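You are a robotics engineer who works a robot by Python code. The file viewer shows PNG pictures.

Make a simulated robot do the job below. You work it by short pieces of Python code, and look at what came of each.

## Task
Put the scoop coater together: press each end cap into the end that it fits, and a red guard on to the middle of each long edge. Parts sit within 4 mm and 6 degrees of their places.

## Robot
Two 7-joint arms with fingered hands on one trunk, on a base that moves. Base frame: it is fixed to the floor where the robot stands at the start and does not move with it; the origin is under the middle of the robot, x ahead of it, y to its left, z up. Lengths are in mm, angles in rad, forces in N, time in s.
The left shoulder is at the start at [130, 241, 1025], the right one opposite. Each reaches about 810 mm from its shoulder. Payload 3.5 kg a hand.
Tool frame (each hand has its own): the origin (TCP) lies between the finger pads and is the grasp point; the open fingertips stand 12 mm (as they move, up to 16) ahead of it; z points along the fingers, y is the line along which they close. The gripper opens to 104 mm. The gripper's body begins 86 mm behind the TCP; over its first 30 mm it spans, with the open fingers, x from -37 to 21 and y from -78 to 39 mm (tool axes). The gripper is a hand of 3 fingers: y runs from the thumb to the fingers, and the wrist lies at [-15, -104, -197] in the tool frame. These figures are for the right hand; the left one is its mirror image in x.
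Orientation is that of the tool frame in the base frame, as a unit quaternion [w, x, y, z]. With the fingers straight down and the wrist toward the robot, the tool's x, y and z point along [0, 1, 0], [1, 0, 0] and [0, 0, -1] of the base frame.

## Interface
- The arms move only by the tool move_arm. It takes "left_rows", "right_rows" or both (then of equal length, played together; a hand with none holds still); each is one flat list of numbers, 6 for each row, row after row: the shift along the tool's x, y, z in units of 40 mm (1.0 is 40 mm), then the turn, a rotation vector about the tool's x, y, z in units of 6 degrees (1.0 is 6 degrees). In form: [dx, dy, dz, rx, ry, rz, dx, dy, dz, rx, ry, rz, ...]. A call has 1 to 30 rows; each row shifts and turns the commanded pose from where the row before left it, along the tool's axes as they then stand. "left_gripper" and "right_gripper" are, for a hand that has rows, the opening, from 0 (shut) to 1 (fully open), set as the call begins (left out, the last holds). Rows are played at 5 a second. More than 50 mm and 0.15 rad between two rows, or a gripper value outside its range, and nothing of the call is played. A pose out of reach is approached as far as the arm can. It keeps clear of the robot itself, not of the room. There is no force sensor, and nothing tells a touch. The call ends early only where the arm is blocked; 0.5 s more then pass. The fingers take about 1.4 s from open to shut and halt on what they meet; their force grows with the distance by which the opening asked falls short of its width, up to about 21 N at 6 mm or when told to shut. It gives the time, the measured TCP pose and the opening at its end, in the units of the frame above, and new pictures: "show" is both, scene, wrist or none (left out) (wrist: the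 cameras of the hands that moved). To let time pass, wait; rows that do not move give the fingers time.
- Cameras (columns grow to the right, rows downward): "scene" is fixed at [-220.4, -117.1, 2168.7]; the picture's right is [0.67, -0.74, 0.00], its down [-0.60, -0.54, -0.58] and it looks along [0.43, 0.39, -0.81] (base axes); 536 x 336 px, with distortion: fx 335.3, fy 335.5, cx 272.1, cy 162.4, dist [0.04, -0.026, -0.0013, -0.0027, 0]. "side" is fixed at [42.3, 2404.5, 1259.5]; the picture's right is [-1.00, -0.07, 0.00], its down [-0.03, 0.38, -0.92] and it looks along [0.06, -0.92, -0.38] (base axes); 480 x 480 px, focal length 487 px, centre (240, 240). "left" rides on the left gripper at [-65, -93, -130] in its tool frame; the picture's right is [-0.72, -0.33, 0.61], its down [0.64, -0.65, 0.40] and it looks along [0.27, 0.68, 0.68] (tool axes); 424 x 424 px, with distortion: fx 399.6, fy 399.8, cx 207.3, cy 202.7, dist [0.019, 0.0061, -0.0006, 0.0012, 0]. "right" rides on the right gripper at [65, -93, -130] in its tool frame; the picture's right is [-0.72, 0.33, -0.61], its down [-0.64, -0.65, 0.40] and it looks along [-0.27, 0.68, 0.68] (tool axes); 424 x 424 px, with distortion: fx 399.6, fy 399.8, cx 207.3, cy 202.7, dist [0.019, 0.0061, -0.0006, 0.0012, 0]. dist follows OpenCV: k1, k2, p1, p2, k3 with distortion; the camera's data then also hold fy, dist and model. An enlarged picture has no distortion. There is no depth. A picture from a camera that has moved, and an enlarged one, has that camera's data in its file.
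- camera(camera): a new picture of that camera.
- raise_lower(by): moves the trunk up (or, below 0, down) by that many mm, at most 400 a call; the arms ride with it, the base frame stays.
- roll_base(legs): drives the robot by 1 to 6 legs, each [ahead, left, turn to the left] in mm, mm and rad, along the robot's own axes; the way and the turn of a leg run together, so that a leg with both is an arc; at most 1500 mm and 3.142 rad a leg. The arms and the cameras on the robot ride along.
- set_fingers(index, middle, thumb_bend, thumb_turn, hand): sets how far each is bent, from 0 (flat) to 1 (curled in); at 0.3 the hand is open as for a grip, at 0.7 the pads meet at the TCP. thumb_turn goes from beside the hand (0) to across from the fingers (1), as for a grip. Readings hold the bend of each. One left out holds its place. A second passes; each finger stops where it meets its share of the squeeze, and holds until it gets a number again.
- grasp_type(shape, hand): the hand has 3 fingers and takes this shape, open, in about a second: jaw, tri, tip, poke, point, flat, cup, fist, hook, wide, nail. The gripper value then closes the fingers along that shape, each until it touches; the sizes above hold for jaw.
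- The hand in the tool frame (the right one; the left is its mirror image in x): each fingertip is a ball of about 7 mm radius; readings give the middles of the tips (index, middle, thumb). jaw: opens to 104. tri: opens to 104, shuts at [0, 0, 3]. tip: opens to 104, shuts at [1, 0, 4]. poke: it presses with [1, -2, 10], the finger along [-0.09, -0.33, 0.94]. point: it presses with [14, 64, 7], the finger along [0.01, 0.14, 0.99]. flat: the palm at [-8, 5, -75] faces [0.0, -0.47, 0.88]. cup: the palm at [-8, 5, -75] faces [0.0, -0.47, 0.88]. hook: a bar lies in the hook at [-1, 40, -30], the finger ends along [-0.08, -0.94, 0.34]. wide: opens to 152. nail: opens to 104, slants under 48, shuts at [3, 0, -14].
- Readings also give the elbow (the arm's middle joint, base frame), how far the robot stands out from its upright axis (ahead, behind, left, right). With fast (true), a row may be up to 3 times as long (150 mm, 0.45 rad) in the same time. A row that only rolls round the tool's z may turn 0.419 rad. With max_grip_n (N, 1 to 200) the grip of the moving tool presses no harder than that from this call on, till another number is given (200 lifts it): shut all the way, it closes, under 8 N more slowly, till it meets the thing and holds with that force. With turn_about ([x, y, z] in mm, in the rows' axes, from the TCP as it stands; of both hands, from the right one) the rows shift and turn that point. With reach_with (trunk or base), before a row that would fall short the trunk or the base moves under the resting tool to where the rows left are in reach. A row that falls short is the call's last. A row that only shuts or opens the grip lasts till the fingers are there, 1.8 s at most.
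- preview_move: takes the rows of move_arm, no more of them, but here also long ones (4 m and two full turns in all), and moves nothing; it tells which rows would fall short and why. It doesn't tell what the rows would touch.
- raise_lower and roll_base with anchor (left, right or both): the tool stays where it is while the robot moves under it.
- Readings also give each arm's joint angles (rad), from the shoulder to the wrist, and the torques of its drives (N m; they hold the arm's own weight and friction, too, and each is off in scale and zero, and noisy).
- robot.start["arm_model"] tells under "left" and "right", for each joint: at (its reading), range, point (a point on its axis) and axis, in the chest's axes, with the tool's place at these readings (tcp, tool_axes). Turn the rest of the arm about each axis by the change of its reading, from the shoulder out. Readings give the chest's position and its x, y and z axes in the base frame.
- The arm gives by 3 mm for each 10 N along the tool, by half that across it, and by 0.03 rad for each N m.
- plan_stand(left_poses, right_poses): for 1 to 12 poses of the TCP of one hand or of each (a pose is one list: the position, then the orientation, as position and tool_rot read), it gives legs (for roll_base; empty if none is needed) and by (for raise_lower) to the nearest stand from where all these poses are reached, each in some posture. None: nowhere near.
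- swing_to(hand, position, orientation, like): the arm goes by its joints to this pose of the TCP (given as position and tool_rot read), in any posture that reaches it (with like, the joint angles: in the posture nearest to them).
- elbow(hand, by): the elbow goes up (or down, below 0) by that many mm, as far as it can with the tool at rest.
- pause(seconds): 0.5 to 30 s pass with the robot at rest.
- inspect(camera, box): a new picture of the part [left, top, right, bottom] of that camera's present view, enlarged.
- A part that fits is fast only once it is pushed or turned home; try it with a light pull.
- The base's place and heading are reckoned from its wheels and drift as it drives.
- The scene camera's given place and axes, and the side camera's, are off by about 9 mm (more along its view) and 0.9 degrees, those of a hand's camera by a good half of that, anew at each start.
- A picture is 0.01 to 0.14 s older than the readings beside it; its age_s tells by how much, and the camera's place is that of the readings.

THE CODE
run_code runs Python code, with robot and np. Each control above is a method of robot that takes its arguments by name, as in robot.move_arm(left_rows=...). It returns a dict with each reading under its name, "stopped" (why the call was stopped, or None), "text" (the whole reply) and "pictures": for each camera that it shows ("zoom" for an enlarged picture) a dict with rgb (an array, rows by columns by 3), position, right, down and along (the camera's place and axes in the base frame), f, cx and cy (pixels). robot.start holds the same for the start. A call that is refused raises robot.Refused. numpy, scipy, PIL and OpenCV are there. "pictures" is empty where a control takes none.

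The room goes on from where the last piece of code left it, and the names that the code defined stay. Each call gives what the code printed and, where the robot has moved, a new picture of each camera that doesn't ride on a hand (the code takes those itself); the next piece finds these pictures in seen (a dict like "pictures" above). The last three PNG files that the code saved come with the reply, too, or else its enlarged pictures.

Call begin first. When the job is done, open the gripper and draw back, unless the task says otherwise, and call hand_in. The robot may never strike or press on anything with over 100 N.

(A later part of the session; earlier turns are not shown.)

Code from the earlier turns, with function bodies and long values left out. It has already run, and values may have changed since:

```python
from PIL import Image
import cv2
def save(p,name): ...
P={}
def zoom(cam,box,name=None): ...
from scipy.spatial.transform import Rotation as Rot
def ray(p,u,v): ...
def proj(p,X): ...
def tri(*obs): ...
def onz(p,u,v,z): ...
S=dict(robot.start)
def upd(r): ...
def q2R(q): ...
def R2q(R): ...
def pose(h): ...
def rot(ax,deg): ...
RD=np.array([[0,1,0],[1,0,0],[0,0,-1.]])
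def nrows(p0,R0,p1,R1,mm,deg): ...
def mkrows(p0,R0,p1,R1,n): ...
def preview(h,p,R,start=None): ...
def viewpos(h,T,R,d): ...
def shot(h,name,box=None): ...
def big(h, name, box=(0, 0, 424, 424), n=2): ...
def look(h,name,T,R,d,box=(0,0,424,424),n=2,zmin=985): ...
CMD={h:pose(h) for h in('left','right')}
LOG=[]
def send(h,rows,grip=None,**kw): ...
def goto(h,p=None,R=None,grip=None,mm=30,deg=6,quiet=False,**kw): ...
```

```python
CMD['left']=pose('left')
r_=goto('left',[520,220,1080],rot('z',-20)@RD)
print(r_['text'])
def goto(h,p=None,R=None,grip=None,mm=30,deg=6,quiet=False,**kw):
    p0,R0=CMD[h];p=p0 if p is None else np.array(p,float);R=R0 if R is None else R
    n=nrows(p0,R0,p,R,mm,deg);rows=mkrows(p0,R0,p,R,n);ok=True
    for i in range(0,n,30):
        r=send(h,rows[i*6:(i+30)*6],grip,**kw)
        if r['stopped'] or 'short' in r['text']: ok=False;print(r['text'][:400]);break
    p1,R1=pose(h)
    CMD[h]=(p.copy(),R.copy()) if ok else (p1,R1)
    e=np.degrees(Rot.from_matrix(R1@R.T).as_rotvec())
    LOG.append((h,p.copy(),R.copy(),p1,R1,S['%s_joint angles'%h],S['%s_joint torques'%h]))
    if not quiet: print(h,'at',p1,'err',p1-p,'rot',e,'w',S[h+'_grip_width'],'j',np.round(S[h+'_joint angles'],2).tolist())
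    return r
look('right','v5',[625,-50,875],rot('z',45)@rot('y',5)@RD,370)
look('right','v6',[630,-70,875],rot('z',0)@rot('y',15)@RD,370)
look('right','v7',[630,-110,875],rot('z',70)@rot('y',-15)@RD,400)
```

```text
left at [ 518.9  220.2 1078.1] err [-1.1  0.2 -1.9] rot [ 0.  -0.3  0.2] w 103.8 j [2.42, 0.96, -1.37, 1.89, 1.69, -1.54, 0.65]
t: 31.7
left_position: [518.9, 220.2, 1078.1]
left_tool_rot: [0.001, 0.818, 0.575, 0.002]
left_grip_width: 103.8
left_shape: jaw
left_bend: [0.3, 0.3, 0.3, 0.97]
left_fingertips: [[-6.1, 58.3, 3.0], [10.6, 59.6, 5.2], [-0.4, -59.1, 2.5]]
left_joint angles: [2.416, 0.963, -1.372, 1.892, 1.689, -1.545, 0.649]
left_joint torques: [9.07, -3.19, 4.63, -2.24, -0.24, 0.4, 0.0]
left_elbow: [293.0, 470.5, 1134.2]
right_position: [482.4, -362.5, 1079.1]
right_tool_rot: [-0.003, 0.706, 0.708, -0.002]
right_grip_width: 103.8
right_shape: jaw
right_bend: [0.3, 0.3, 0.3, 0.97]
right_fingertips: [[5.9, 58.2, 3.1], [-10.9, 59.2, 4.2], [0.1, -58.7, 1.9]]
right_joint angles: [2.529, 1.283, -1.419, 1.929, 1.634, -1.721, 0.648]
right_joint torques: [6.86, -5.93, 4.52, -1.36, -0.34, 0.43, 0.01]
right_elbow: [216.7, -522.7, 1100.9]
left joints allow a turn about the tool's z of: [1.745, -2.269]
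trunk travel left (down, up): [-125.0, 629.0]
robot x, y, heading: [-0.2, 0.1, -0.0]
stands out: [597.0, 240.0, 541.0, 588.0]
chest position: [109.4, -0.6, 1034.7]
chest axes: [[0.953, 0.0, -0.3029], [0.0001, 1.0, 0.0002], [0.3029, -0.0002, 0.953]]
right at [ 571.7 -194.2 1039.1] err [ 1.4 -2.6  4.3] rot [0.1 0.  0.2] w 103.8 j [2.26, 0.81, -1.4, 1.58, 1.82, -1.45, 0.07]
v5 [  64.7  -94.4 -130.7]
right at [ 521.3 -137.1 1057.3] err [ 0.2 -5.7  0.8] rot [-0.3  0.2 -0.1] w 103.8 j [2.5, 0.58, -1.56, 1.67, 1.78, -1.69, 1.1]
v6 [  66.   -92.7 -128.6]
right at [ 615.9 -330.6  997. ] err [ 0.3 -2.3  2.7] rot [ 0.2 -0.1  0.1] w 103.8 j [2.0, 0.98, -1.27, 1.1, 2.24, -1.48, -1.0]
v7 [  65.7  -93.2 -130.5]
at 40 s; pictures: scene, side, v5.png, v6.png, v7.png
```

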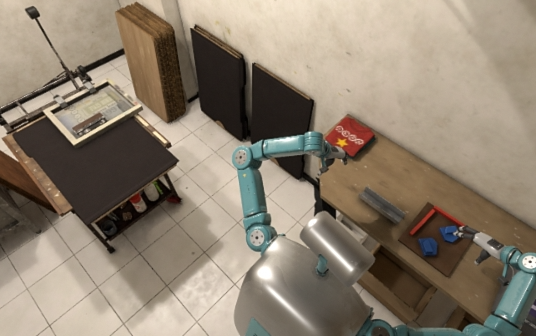

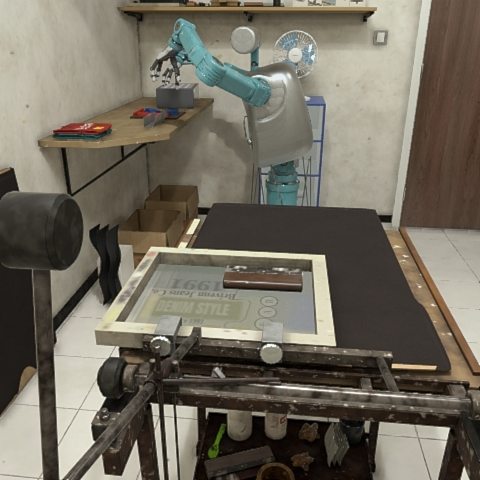

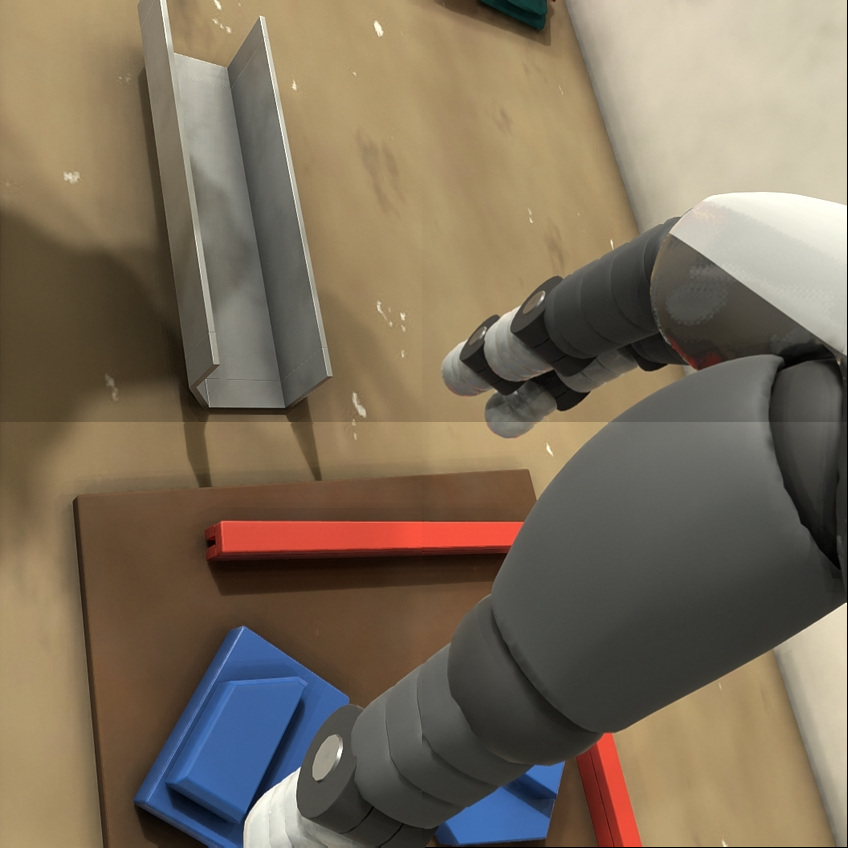

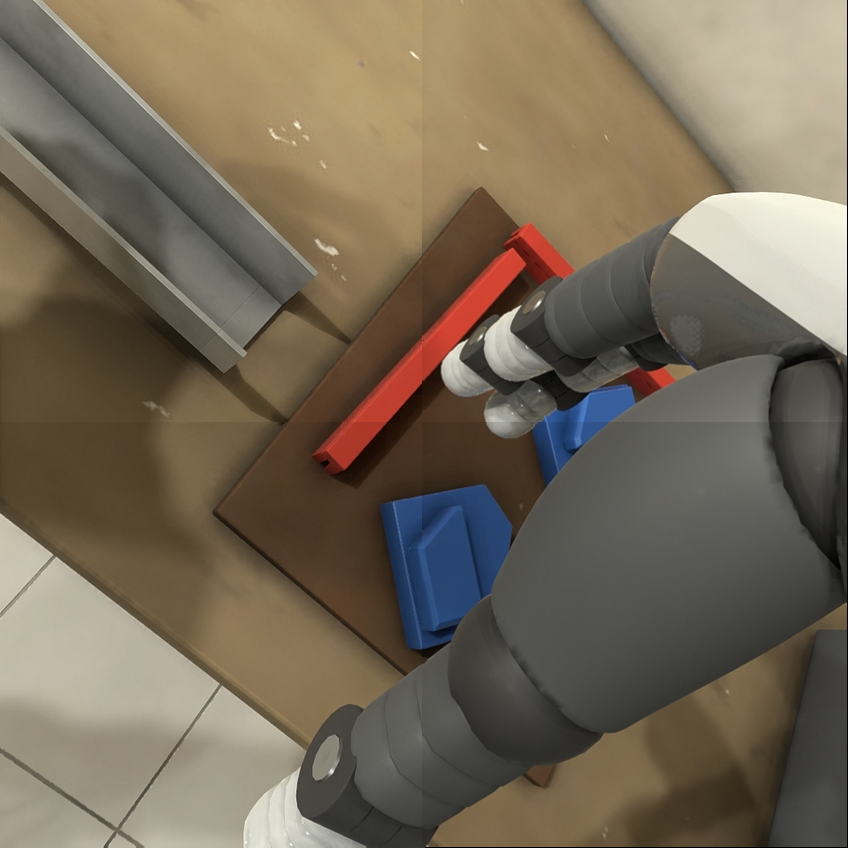

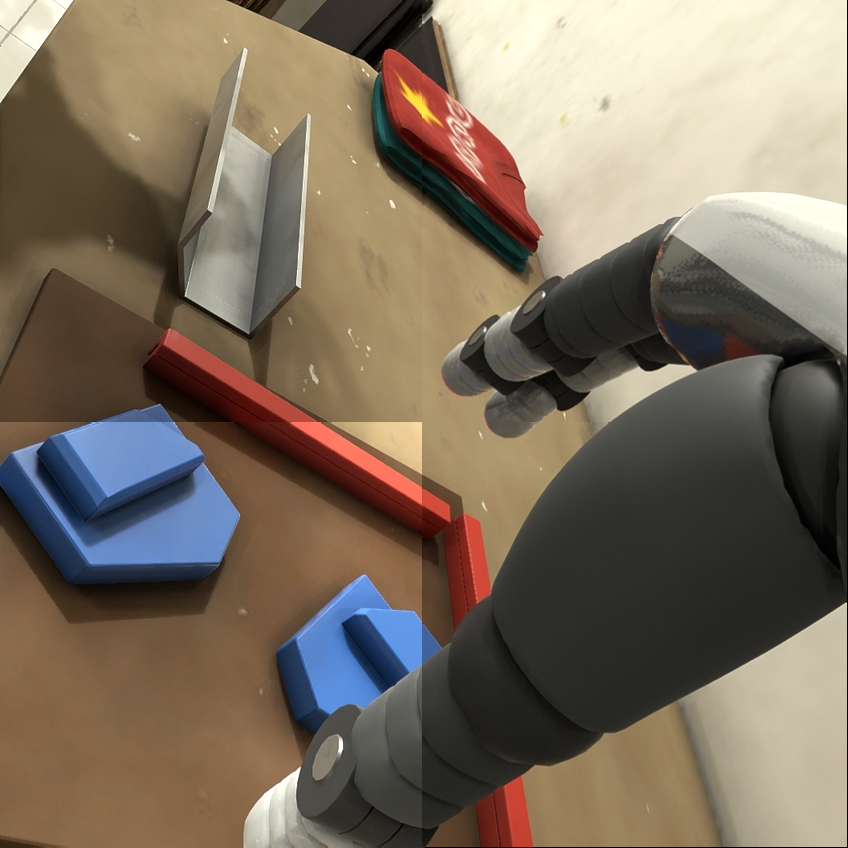

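```python
from scipy.optimize import least_squares
OBS={
'TFR':dict(v5=(330,376),v6=(316,273),v7=(299,289),w1=(750,22),w2=(543,68),w4=(568,457),w5=(525,389),w6=(574,335),v4=(29,54)),
'TFL':dict(v5=(262,17),v7=(309,115),w1=(378,355),w2=(450,501),w3=(410,261)),
'TNR':dict(v5=(216,364),v6=(244,353),v7=(210,211),w2=(665,32),w4=(710,470),w5=(618,477),w6=(701,268)),
'TNL':dict(v7=(245,49),w1=(430,457),w2=(573,521),w3=(392,359)),
'S1':dict(v2=(252,75),v4=(68,106),v5=(359,405),v6=(326,247),v7=(313,374),w1=(691,25),w2=(502,138),w4=(519,472),w5=(492,353),w6=(529,409)),
'S2':dict(v5=(111,386),v6=(156,408),v7=(110,242),w2=(752,118),w4=(809,533),w5=(668,541),w6=(800,318)),
'S3':dict(v5=(71,177),v7=(134,137),w1=(676,406),w2=(736,343),w3=(621,429),w4=(793,829),w5=(527,710)),
'S4':dict(v4=(270,104),v6=(483,147),w4=(283,507),w5=(294,255),w6=(311,564),v5=(549,450)),
'S5':dict(v5=(378,28),v7=(392,204),w3=(367,168)),
'S6':dict(v5=(294,85),w1=(371,319),w3=(454,235),w5=(55,797),w2=(419,514),v7=(319,192)),
'S7':dict(v1=(272,342),v2=(210,423),v3=(316,353),v4=(278,409),v6=(521,506),v7=(242,610),w4=(651,131),w5=(792,106),w6=(522,117)),
'S8':dict(v2=(490,160),v3=(516,121),v1=(696,167),w5=(371,173),w4=(347,47),w6=(234,187),v6=(606,137)),
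'S9':dict(v1=(481,503),v2=(258,687),v4=(442,584),v6=(718,686)),
'S10':dict(v1=(343,372),v2=(240,488),v3=(374,348),v4=(332,445),v7=(261,691),w4=(639,81),w5=(821,40),w6=(497,92)),
'A1':dict(v1=(22,312),v2=(64,257),v4=(94,326),v5=(243,627),v6=(393,501),v7=(161,405)),
'A2':dict(v1=(190,301),v2=(178,343),v3=(258,356),v4=(227,352),v6=(485,485)),
'A3':dict(v1=(232,363),v3=(310,381),v4=(258,405),v7=(239,516)),
'B1':dict(v1=(307,187),v2=(324,348),v4=(309,299),v7=(364,575)),
}
def refine_speck(p,u,v,r=9):
    g=p['rgb'][:,:,2].astype(float);u=int(u);v=int(v)
    y0,y1,x0,x1=max(0,v-r),min(g.shape[0],v+r+1),max(0,u-r),min(g.shape[1],u+r+1)
    w=g[y0:y1,x0:x1];w=w-np.median(w);w=np.clip(w-0.35*w.max(),0,None)
    yy,xx=np.mgrid[y0:y1,x0:x1];return (float((w*xx).sum()/w.sum()),float((w*yy).sum()/w.sum()))
for k in OBS:
    if k[0]=='S':
        for v in OBS[k]:
            n=refine_speck(P[v],*OBS[k][v],r=15 if k in('S1','S2','S3') else 8)
            if np.hypot(n[0]-OBS[k][v][0],n[1]-OBS[k][v][1])<4: OBS[k][v]=n
for k in OBS:
    X,e=tri(*[(P[v],*uv) for v,uv in OBS[k].items()]);print(k,X,dict(zip(OBS[k],np.round(e,1).tolist())))
```

```text
TFR [660.3 -96.4 896.8] {'v5': 2.3, 'v6': 2.1, 'v7': 2.8, 'w1': 1.1, 'w2': 0.6, 'w4': 1.7, 'w5': 4.3, 'w6': 2.8, 'v4': 3.5}
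TFL [667.8 104.7 895.5] {'v5': 4.2, 'v7': 4.2, 'w1': 2.6, 'w2': 1.8, 'w3': 4.4}
TNR [601.8 -93.7 906.5] {'v5': 2.7, 'v6': 2.5, 'v7': 3.0, 'w2': 0.5, 'w4': 1.1, 'w5': 4.2, 'w6': 2.7}
TNL [608.5 107.5 903.6] {'v7': 5.4, 'w1': 1.1, 'w2': 0.9, 'w3': 3.5}
S1 [704.9 -96.  852.8] {'v2': 3.2, 'v4': 3.3, 'v5': 1.8, 'v6': 3.1, 'v7': 2.4, 'w1': 1.2, 'w2': 0.9, 'w4': 1.6, 'w5': 4.6, 'w6': 2.5}
S2 [577.7 -82.7 855.5] {'v5': 3.1, 'v6': 5.3, 'v7': 2.7, 'w2': 2.0, 'w4': 1.8, 'w5': 4.7, 'w6': 2.1}
S3 [572.   20.1 854.2] {'v5': 5.5, 'v7': 4.8, 'w1': 1.4, 'w2': 1.0, 'w3': 4.3, 'w4': 1.5, 'w5': 3.7}
S4 [890.9 -93.3 808.3] {'v4': 23.6, 'v6': 46.1, 'w4': 31.5, 'w5': 45.0, 'w6': 15.1, 'v5': 23.4}
S5 [794.3 178.  850.8] {'v5': 3.6, 'v7': 2.7, 'w3': 4.9}
S6 [689.  108.  892.9] {'v5': 30.5, 'w1': 11.9, 'w3': 24.3, 'w5': 98.8, 'w2': 7.3, 'v7': 39.2}
S7 [ 661.5 -263.4  863.6] {'v1': 1.4, 'v2': 3.5, 'v3': 1.8, 'v4': 1.8, 'v6': 0.5, 'v7': 1.7, 'w4': 0.4, 'w5': 2.5, 'w6': 1.4}
S8 [ 702.  -194.2 1027.8] {'v2': 21.1, 'v3': 60.2, 'v1': 96.8, 'w5': 68.8, 'w4': 4.7, 'w6': 60.0, 'v6': 58.9}
S9 [ 645.8 -367.3  902.7] {'v1': 15.3, 'v2': 14.4, 'v4': 17.1, 'v6': 24.7}
S10 [ 671.2 -292.8  863.7] {'v1': 1.1, 'v2': 3.2, 'v3': 1.9, 'v4': 2.0, 'v7': 1.6, 'w4': 0.8, 'w5': 2.1, 'w6': 1.4}
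A1 [ 610.6 -194.9  876.5] {'v1': 2.2, 'v2': 2.4, 'v4': 2.1, 'v5': 1.9, 'v6': 1.0, 'v7': 2.3}
A2 [ 649.7 -232.8  876.7] {'v1': 0.6, 'v2': 3.6, 'v3': 2.1, 'v4': 1.1, 'v6': 0.8}
A3 [ 635.  -253.9  894. ] {'v1': 4.5, 'v3': 2.9, 'v4': 8.6, 'v7': 6.7}
B1 [ 713.  -236.5  878.1] {'v1': 0.6, 'v2': 2.3, 'v4': 2.1, 'v7': 1.4}
at 40 s; pictures: none, as the robot has not moved
```

```python
for k in('S4','S6','S8','S9','A3'): OBS.pop(k)
CAL={'left':np.zeros(6),'right':np.zeros(6)}   # rotvec (rad, camera axes), shift (mm, camera axes)
def Rc(p): return np.stack([p['right'],p['down'],p['along']],1)
def corr(p,cal=None,extra=None):
    if p.get('cal'): return p
    c=(CAL if cal is None else cal).get(p.get('hand'),np.zeros(6))
    if extra is not None: c=c+extra
    R0=Rc(p);U,_,Vt=np.linalg.svd(R0);R0=U@Vt
    R=R0@Rot.from_rotvec(c[:3]).as_matrix();q=dict(p)
    q['position']=np.array(p['position'])+R0@c[3:];q['right'],q['down'],q['along']=R.T;q['cal']=True
    return q
def pin(p,X):
    X=np.atleast_2d(X)-p['position'];z=X@p['along']
    return np.stack([p['f']*(X@p['right'])/z+p['cx'],p['f']*(X@p['down'])/z+p['cy']],1)
def BA(OBS,sp=0.7,sr=0.15,verbose=True):
    names=list(OBS);views=sorted({v for k in OBS for v in OBS[k]})
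    X0=np.array([tri(*[(corr(P[v]),*uv) for v,uv in OBS[k].items()])[0] for k in names])
    idx={v:[i for i,k in enumerate(names) if v in OBS[k]] for v in views}
    uv={v:np.array([OBS[names[i]][v] for i in idx[v]],float) for v in views}
    def un(x):
        return {'left':x[:6],'right':x[6:12]},x[12:12+6*len(views)].reshape(-1,6),x[12+6*len(views):].reshape(-1,3)
    def res(x):
        cal,E,X=un(x);out=[]
        for j,v in enumerate(views):
            out.append((pin(corr(P[v],cal,E[j]),X[idx[v]])-uv[v]).ravel()/0.8)
        out.append((E/np.array([np.radians(sr)]*3+[sp]*3)).ravel())
        out.append(x[:12]/np.array(([np.radians(0.6)]*3+[5]*3)*2))
        return np.concatenate(out)
    x0=np.concatenate([CAL['left'],CAL['right'],np.zeros(6*len(views)),X0.ravel()])
    s=least_squares(res,x0,loss='soft_l1',f_scale=2,x_scale='jac')
    cal,E,X=un(s.x);C=np.linalg.inv(s.jac.T@s.jac);sd=np.sqrt(np.diag(C))
    if verbose:
        for i,h in enumerate(cal): print(h,np.degrees(cal[h][:3]).round(2).tolist(),cal[h][3:],'sd',np.degrees(sd[6*i:6*i+3]).round(2).tolist(),sd[6*i+3:6*i+6])
        for j,v in enumerate(views):
            e=np.linalg.norm(pin(corr(P[v],cal,E[j]),X[idx[v]])-uv[v],axis=1)
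            print(v,np.degrees(E[j,:3]).round(2).tolist(),E[j,3:],'n',len(e),'px',e.mean().round(2),e.max().round(1),names[idx[v][e.argmax()]])
    return cal,dict(zip(views,E)),dict(zip(names,X))
cal,EX,LM=BA(OBS)
for k in LM: print(k,LM[k])
CAL=cal
def C(v): return corr(P[v],None,EX.get(v))
def rect(p,z,x0,x1,y0,y1,s=2):
    # top view: columns = -y, rows = -x
    ys=np.arange(y1,y0,-1/s);xs=np.arange(x1,x0,-1/s);Y,X=np.meshgrid(ys,xs)
    uv=pin(p,np.stack([X.ravel(),Y.ravel(),np.full(X.size,z)],1)).reshape(X.shape+(2,)).astype(np.float32)
    return cv2.remap(p['rgb'],uv[...,0],uv[...,1],cv2.INTER_CUBIC)
```

```text
left [-0.06, 0.39, 0.26] [ 0.1 -1.9  6.8] sd [0.17, 0.18, 0.19] [1.5 1.2 1.9]
right [0.14, -0.35, -0.4] [-1.7  1.9 -2.3] sd [0.2, 0.16, 0.18] [1.5 1.2 1.8]
v1 [-0.01, 0.06, 0.06] [ 0.3  0.  -0.4] n 5 px 0.52 0.9 B1
v2 [-0.02, -0.1, -0.02] [-0.3 -0.  -0.2] n 6 px 0.63 1.0 B1
v3 [0.04, 0.13, 0.03] [ 0.4 -0.2  0. ] n 3 px 0.24 0.3 A2
v4 [0.08, 0.02, -0.0] [ 0.2 -0.3  0.3] n 7 px 0.37 0.8 A1
v5 [-0.07, -0.1, -0.11] [-0.3 -0.1  0.5] n 8 px 0.31 0.7 TFL
v6 [0.02, -0.0, 0.04] [ 0.2  0.2 -0.4] n 7 px 1.18 4.3 S2
v7 [-0.03, -0.02, -0.03] [-0.6  0.4  0.1] n 12 px 0.44 1.3 TFR
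w1 [-0.14, -0.03, -0.01] [ 0.1  0.3 -0.1] n 5 px 1.0 2.6 TFL
w2 [0.05, 0.13, -0.01] [0.2 0.  0.4] n 7 px 1.14 2.4 S2
w3 [0.09, -0.08, 0.02] [-0.3 -0.3 -0. ] n 4 px 0.29 0.5 TFL
w4 [-0.17, 0.04, 0.02] [ 0.8  0.5 -0.1] n 7 px 0.57 1.4 TNR
w5 [0.11, -0.02, 0.01] [-0.3 -0.3  0.1] n 7 px 1.37 4.1 S2
w6 [0.03, 0.0, 0.0] [-0.4 -0.2 -0.2] n 6 px 0.53 0.8 TNR
TFR [658.5 -96.2 893.7]
TFL [664.3 102.3 894. ]
TNR [600.8 -94.3 902.4]
TNL [607.2 104.9 901.9]
S1 [701.9 -95.8 850.3]
S2 [576.6 -83.6 850.7]
S3 [571.6  19.1 850.5]
S5 [786.4 172.7 850.3]
S7 [ 660.3 -263.   859.4]
S10 [ 670.2 -292.7  859.3]
A1 [ 607.4 -194.3  872.3]
A2 [ 647.2 -231.3  873.7]
B1 [ 712.  -234.9  872.6]
at 40 s; pictures: none, as the robot has not moved
```

```python
from scipy import ndimage as ndi
ZT=850.4
def specks(p):
    im=p['rgb'].astype(float);b=im[...,2]
    bg=np.stack([cv2.medianBlur(p['rgb'][...,i].copy(),31) for i in range(3)],-1).astype(float)
    wood=(bg[...,0]>bg[...,2]*1.45)&(bg[...,1]>bg[...,0]*0.72)&(bg[...,1]>bg[...,2]*1.25)
    wood=cv2.erode(wood.astype(np.uint8),np.ones((13,13),np.uint8))>0
    d=(cv2.GaussianBlur(b,(0,0),0.8)-bg[...,2])/(bg[...,2]+20)
    lab,n=ndi.label(d>0.2);out=[]
    for i,sl in enumerate(ndi.find_objects(lab)):
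        m=lab[sl]==i+1
        if m.sum()<5 or m.sum()>400 or not wood[sl][m].all() or d[sl][m].max()<0.3: continue
        w=np.clip(d[sl]*m-0.35*d[sl][m].max(),0,None);yy,xx=np.mgrid[sl]
        u,v=(w*xx).sum()/w.sum(),(w*yy).sum()/w.sum()
        if min(u,v,848-u,848-v)<8 or abs(u-422)<6 or abs(v-422)<6: continue
        out.append((u,v))
    return out
def automatch(views,tol=1.8):
    pts=[]
    for v in views:
        c=C(v)
        for uv in specks(P[v]):
            X=onz(c,*uv,ZT)
            if 480<X[0]<900 and abs(X[1])<600: pts.append((v,uv,X))
    from scipy.cluster.hierarchy import fclusterdata
    cl=fclusterdata(np.array([p[2] for p in pts]),tol*1.5,criterion='distance',method='average');O={}
    for c in set(cl):
        g=[pts[i] for i in np.where(cl==c)[0]];vs=[a[0] for a in g]
        g=[a for a in g if vs.count(a[0])==1]
        if len(g)>=3: O['a%d'%c]={a[0]:a[1] for a in g}
    return O
VIEWS=['v%d'%i for i in range(1,8)]+['w%d'%i for i in range(1,7)]
O=automatch(VIEWS);print(len(O))
O2={k:v for k,v in OBS.items() if k not in('S1','S2','S3','S5')};O2.update(O)
cal,EX2,LM=BA(O2)
CAL=cal;EX.update(EX2)
Z=np.array([LM[k] for k in O]);print(Z[:,2].mean(),Z[:,2].std(),np.linalg.lstsq(np.c_[Z[:,:2]-[650,-100],np.ones(len(Z))],Z[:,2],rcond=None)[0].round(4).tolist())
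for k in LM:
    if k[0]!='a': print(k,LM[k])
```

```text
19
left [-0.01, 0.3, 0.34] [ 0.8 -1.8  7.2] sd [0.15, 0.14, 0.16] [1.3 1.  1.7]
right [0.12, -0.39, -0.39] [-1.5  1.9 -1.7] sd [0.17, 0.14, 0.14] [1.3 0.9 1.7]
v1 [-0.0, 0.04, 0.04] [ 0.3 -0.1 -0.3] n 7 px 0.41 0.9 B1
v2 [-0.02, -0.11, 0.0] [-0.4 -0.1 -0.2] n 11 px 0.37 1.1 B1
v3 [0.02, 0.12, 0.04] [ 0.5 -0.3  0.1] n 5 px 0.23 0.4 A2
v4 [0.09, -0.01, -0.04] [ 0.3 -0.4  0.4] n 14 px 0.24 0.8 A1
v5 [-0.06, -0.08, -0.08] [-0.3  0.2  0.4] n 18 px 0.31 0.9 a38
v6 [0.06, 0.02, -0.0] [ 0.3  0.5 -0.5] n 15 px 0.33 1.2 TNR
v7 [-0.08, 0.0, 0.01] [-0.8  0.2  0.1] n 20 px 0.38 1.3 TFR
w1 [-0.09, 0.0, 0.02] [-0.1  0.4 -0.1] n 10 px 0.64 3.0 TFL
w2 [-0.0, 0.07, -0.02] [0.4 0.  0.4] n 15 px 0.51 1.1 TFR
w3 [0.07, -0.09, 0.01] [-0.1 -0.5  0.5] n 12 px 0.24 0.7 TFL
w4 [-0.16, 0.01, 0.01] [ 0.9  0.5 -0.4] n 13 px 0.28 1.1 TNR
w5 [0.12, 0.01, 0.02] [-0.5 -0.3  0. ] n 10 px 0.58 2.9 TNR
w6 [0.04, 0.0, -0.01] [-0.4 -0.1 -0.2] n 13 px 0.48 1.1 a38
849.9650910339536 0.4103450362577582 [-0.003, -0.0012, 850.2495]
TFR [658.6 -96.4 893.5]
TFL [664.8 102.2 893.4]
TNR [601.  -94.4 902. ]
TNL [607.7 104.9 901.4]
S7 [ 660.2 -263.   859.5]
S10 [ 670.  -292.7  859.4]
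A1 [ 607.5 -194.5  872.4]
A2 [ 647.1 -231.4  873.7]
B1 [ 711.9 -235.   872.5]
at 40 s; pictures: none, as the robot has not moved
```

```python
def grid(im,x0,x1,y0,y1,s,step=10):
    im=im.copy()
    for x in range(int(np.ceil(x0/step)*step),int(x1)+1,step):
        r=int(round((x1-x)*s));cv2.line(im,(0,r),(8,r),(255,255,0),1);cv2.putText(im,str(x),(10,r+4),0,0.35,(255,255,0),1)
        for y in range(int(np.ceil(y0/step)*step),int(y1)+1,step):
            cv2.circle(im,(int(round((y1-y)*s)),r),1,(255,255,0),-1)
    for y in range(int(np.ceil(y0/step)*step),int(y1)+1,step*2):
        c=int(round((y1-y)*s));cv2.putText(im,str(y),(c-14,12),0,0.35,(255,255,0),1)
    return im
bx=(560,780,-350,-130)
for i,v in enumerate(['v1','v3','v2']):
    Image.fromarray(grid(rect(C(v),873,*bx,s=4),*bx,4)).save('r%d.png'%i)
```

```text
at 40 s; pictures: r0.png, r1.png, r2.png
```

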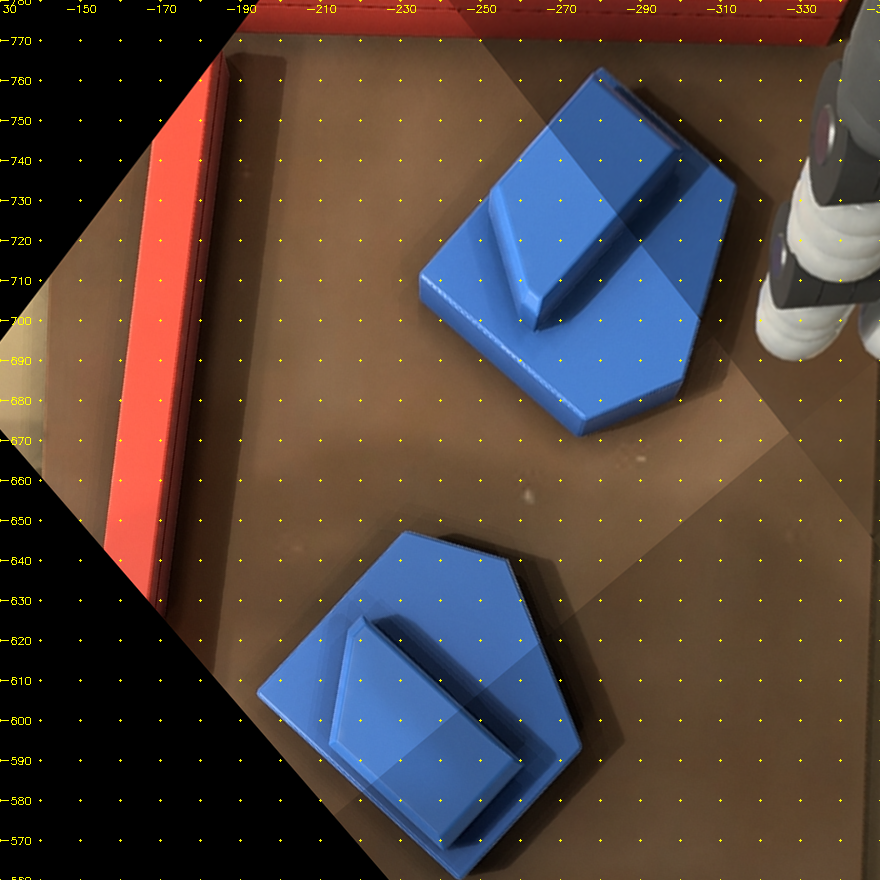

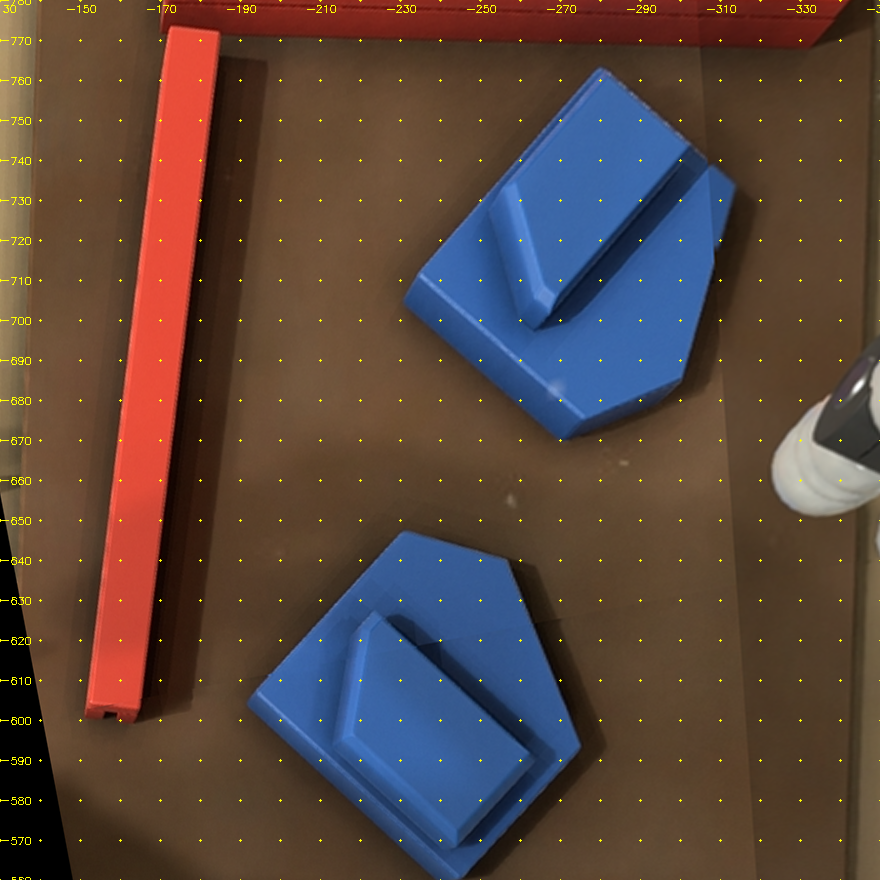

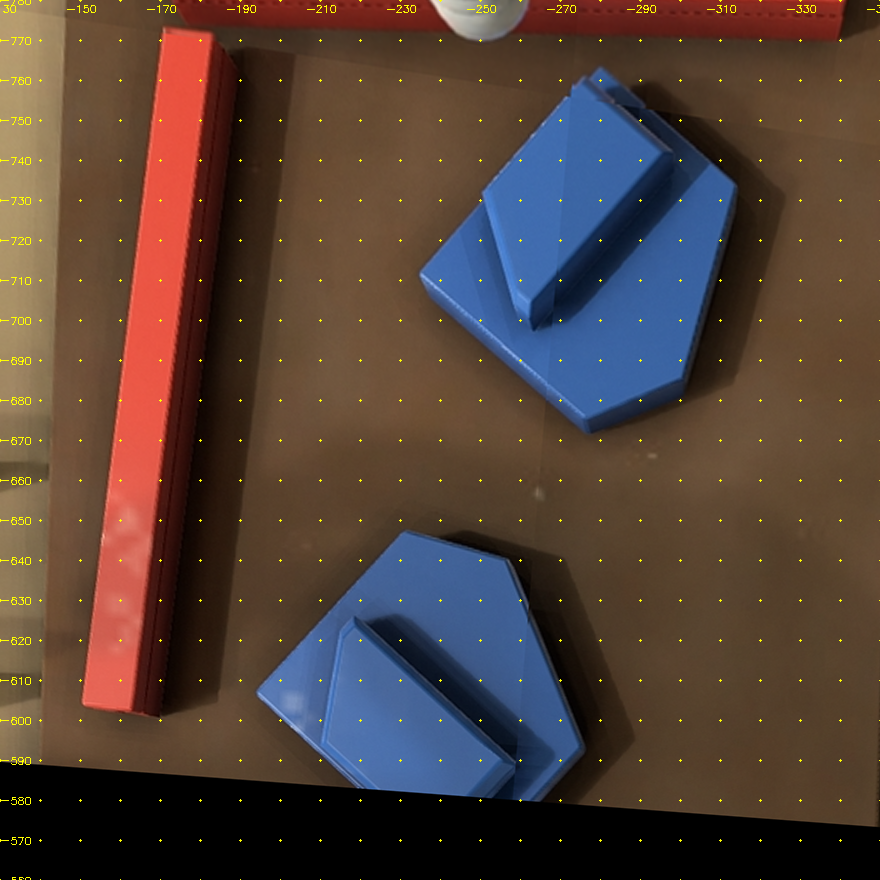

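```python
def zoomat(h,name,X,half=36,n=1):
    p=corr(shot(h,'_f'));u,v=proj(p,X)[0]
    x0=int(np.clip(u-half,0,424-2*half));y0=int(np.clip(v-half,0,424-2*half))
    return big(h,name,(x0,y0,x0+2*half,y0+2*half),n)
big('right','v7a',(70,90,170,190),2);EX['v7a']=EX['v7']
big('right','v7b',(0,185,130,315),2);EX['v7b']=EX['v7']
```

```text
at 40 s; pictures: v7a.png, v7b.png
```

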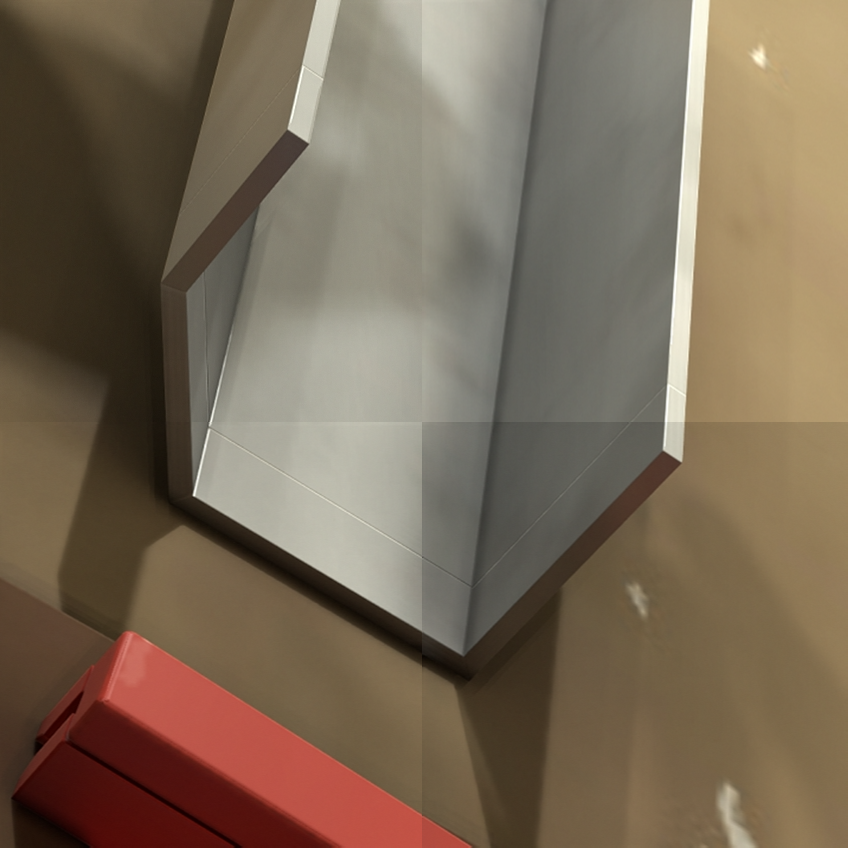

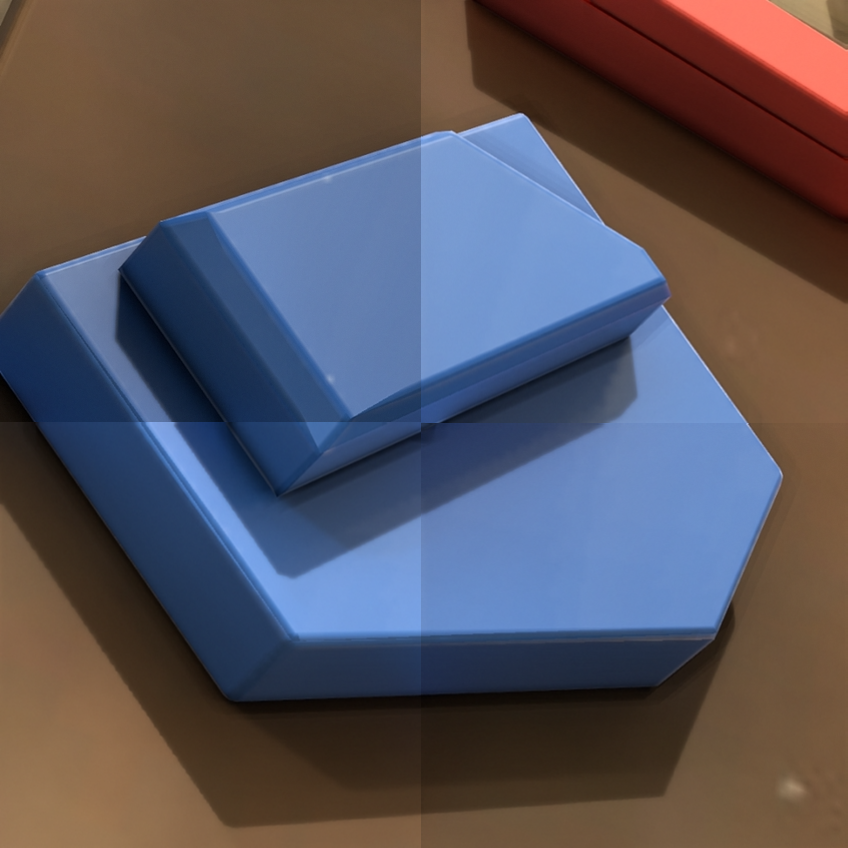

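```python
def onplane(p,u,v,P0,n):
    o,d=ray(p,u,v);return o+d*((np.array(P0)-o)@n)/(d@n)
ax=(LM['TFL']-LM['TFR']+LM['TNL']-LM['TNR']);ax[2]=0;ax/=np.linalg.norm(ax);print(ax.round(4).tolist())
eu=np.array([-ax[1],ax[0],0]) # toward the robot (slanted wall)
E0=(LM['TFR']+LM['TNR'])/2
c=C('v7a')
pts=dict(nto=(287,130),nti=(308,144),nko=(161,283),nki=(186,292),nbo=(168,497),nbi=(193,495),fbi=(463,654),fbo=(468,680),fti=(662,450),fto=(682,462))
X={k:onplane(c,*v,E0,ax) for k,v in pts.items()}
for k in X: print(k,round((X[k]-X['fto'])@eu,1),round(X[k][2],1))
print('seam',(onz(c,470,585,X['fbi'][2])-E0)@ax,(onz(c,676,389,X['fto'][2])-E0)@ax)
c=C('v7b')
A={k:onz(c,*v,873) for k,v in dict(A1=(524,114),A2=(781,474),A3=(716,632),A4=(290,640),A5=(38,272),p1=(119,270),p2=(280,495)).items()}
uu=(A['A1']-A['A5']);uu/=np.linalg.norm(uu);ww=np.cross(uu,[0,0,1.])
for k in A: print(k,A[k],round((A[k]-A['A5'])@uu,1),round((A[k]-A['A5'])@ww,1))
for k,b,uv in (('sh1','p1',(161,221)),('sh2','p2',(322,450)),('bot','A4',(230,699))):
    Y=onplane(c,*uv,A[b],uu);print(k,(Y-A['A5'])@uu,(Y-A['A5'])@ww,Y[2])
for zt in (885,887):
  for uv in ((208,212),(352,416),(666,281),(641,247),(450,131)):
    Y=onz(c,*uv,zt);print(zt,round((Y-A['A5'])@uu,1),round((Y-A['A5'])@ww,1))
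```

```text
[0.0322, 0.9995, 0.0]
nto 60.0 902.1
nti 57.3 902.1
nko 60.0 876.3
nki 57.2 877.1
nbo 43.6 850.9
nbi 41.5 853.0
fbi 3.0 853.1
fbo 0.1 850.0
fti 2.9 894.1
fto 0.0 894.2
seam 13.733361695407249 13.72340142648598
A1 [ 607.1 -194.2  873. ] 68.7 -0.0
A2 [ 647.1 -231.3  873. ] 68.8 54.6
A3 [ 640.3 -256.5  873. ] 45.7 66.7
A4 [ 593.2 -275.3  873. ] -0.1 45.0
A5 [ 560.3 -244.6  873. ] 0.0 0.0
p1 [ 567.5 -240.5  873. ] 7.9 2.5
p2 [ 588.9 -259.6  873. ] 8.5 31.2
sh1 7.939994639101473 2.5395074620200395 882.3812027939082
sh2 8.457786977257843 31.02527257586692 881.9696805236442
bot -0.13875095356182168 45.18660116394052 860.2936058712675
885 11.1 4.2
885 11.3 29.8
885 59.1 29.9
885 59.0 25.0
885 44.9 3.9
887 9.4 5.0
887 9.6 30.4
887 57.0 30.5
887 56.9 25.6
887 42.9 4.7
at 40 s; pictures: none, as the robot has not moved
```

```python
R=rot('z',0)@rot('y',-8)@RD
p=viewpos('right',[625,-175,866],R,340);print(p)
goto('right',[560,-290,1020],rot('z',30)@RD)
print(preview('right',p,R)[:300])
goto('right',p,R);upd(robot.pause(seconds=0.5))
big('right','v8')
zoomat('right','v8a',[603,-158,866],30,2)
```

```text
[ 476.7 -236.7  971. ]
right at [ 560.8 -293.1 1021.9] err [ 0.8 -3.1  1.9] rot [-0.1  0.2  0.1] w 103.8 j [2.25, 1.12, -1.41, 1.76, 1.73, -1.39, 0.18]
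every row is in reach
right fingertips at the last pose, as now bent (base frame): [[534.0, -231.0, 976.0], [535.0, -248.0, 975.0], [418.0, -237.0, 961.0]]
right at [ 475.8 -240.8  974.8] err [-0.9 -4.1  3.8] rot [-0.2  0.1  0.2] w 103.8 j [2.28, 1.2, -1.45, 2.46, 1.3, -1.52, 1.25]
at 45 s; pictures: scene, side, v8.png, v8a.png
```

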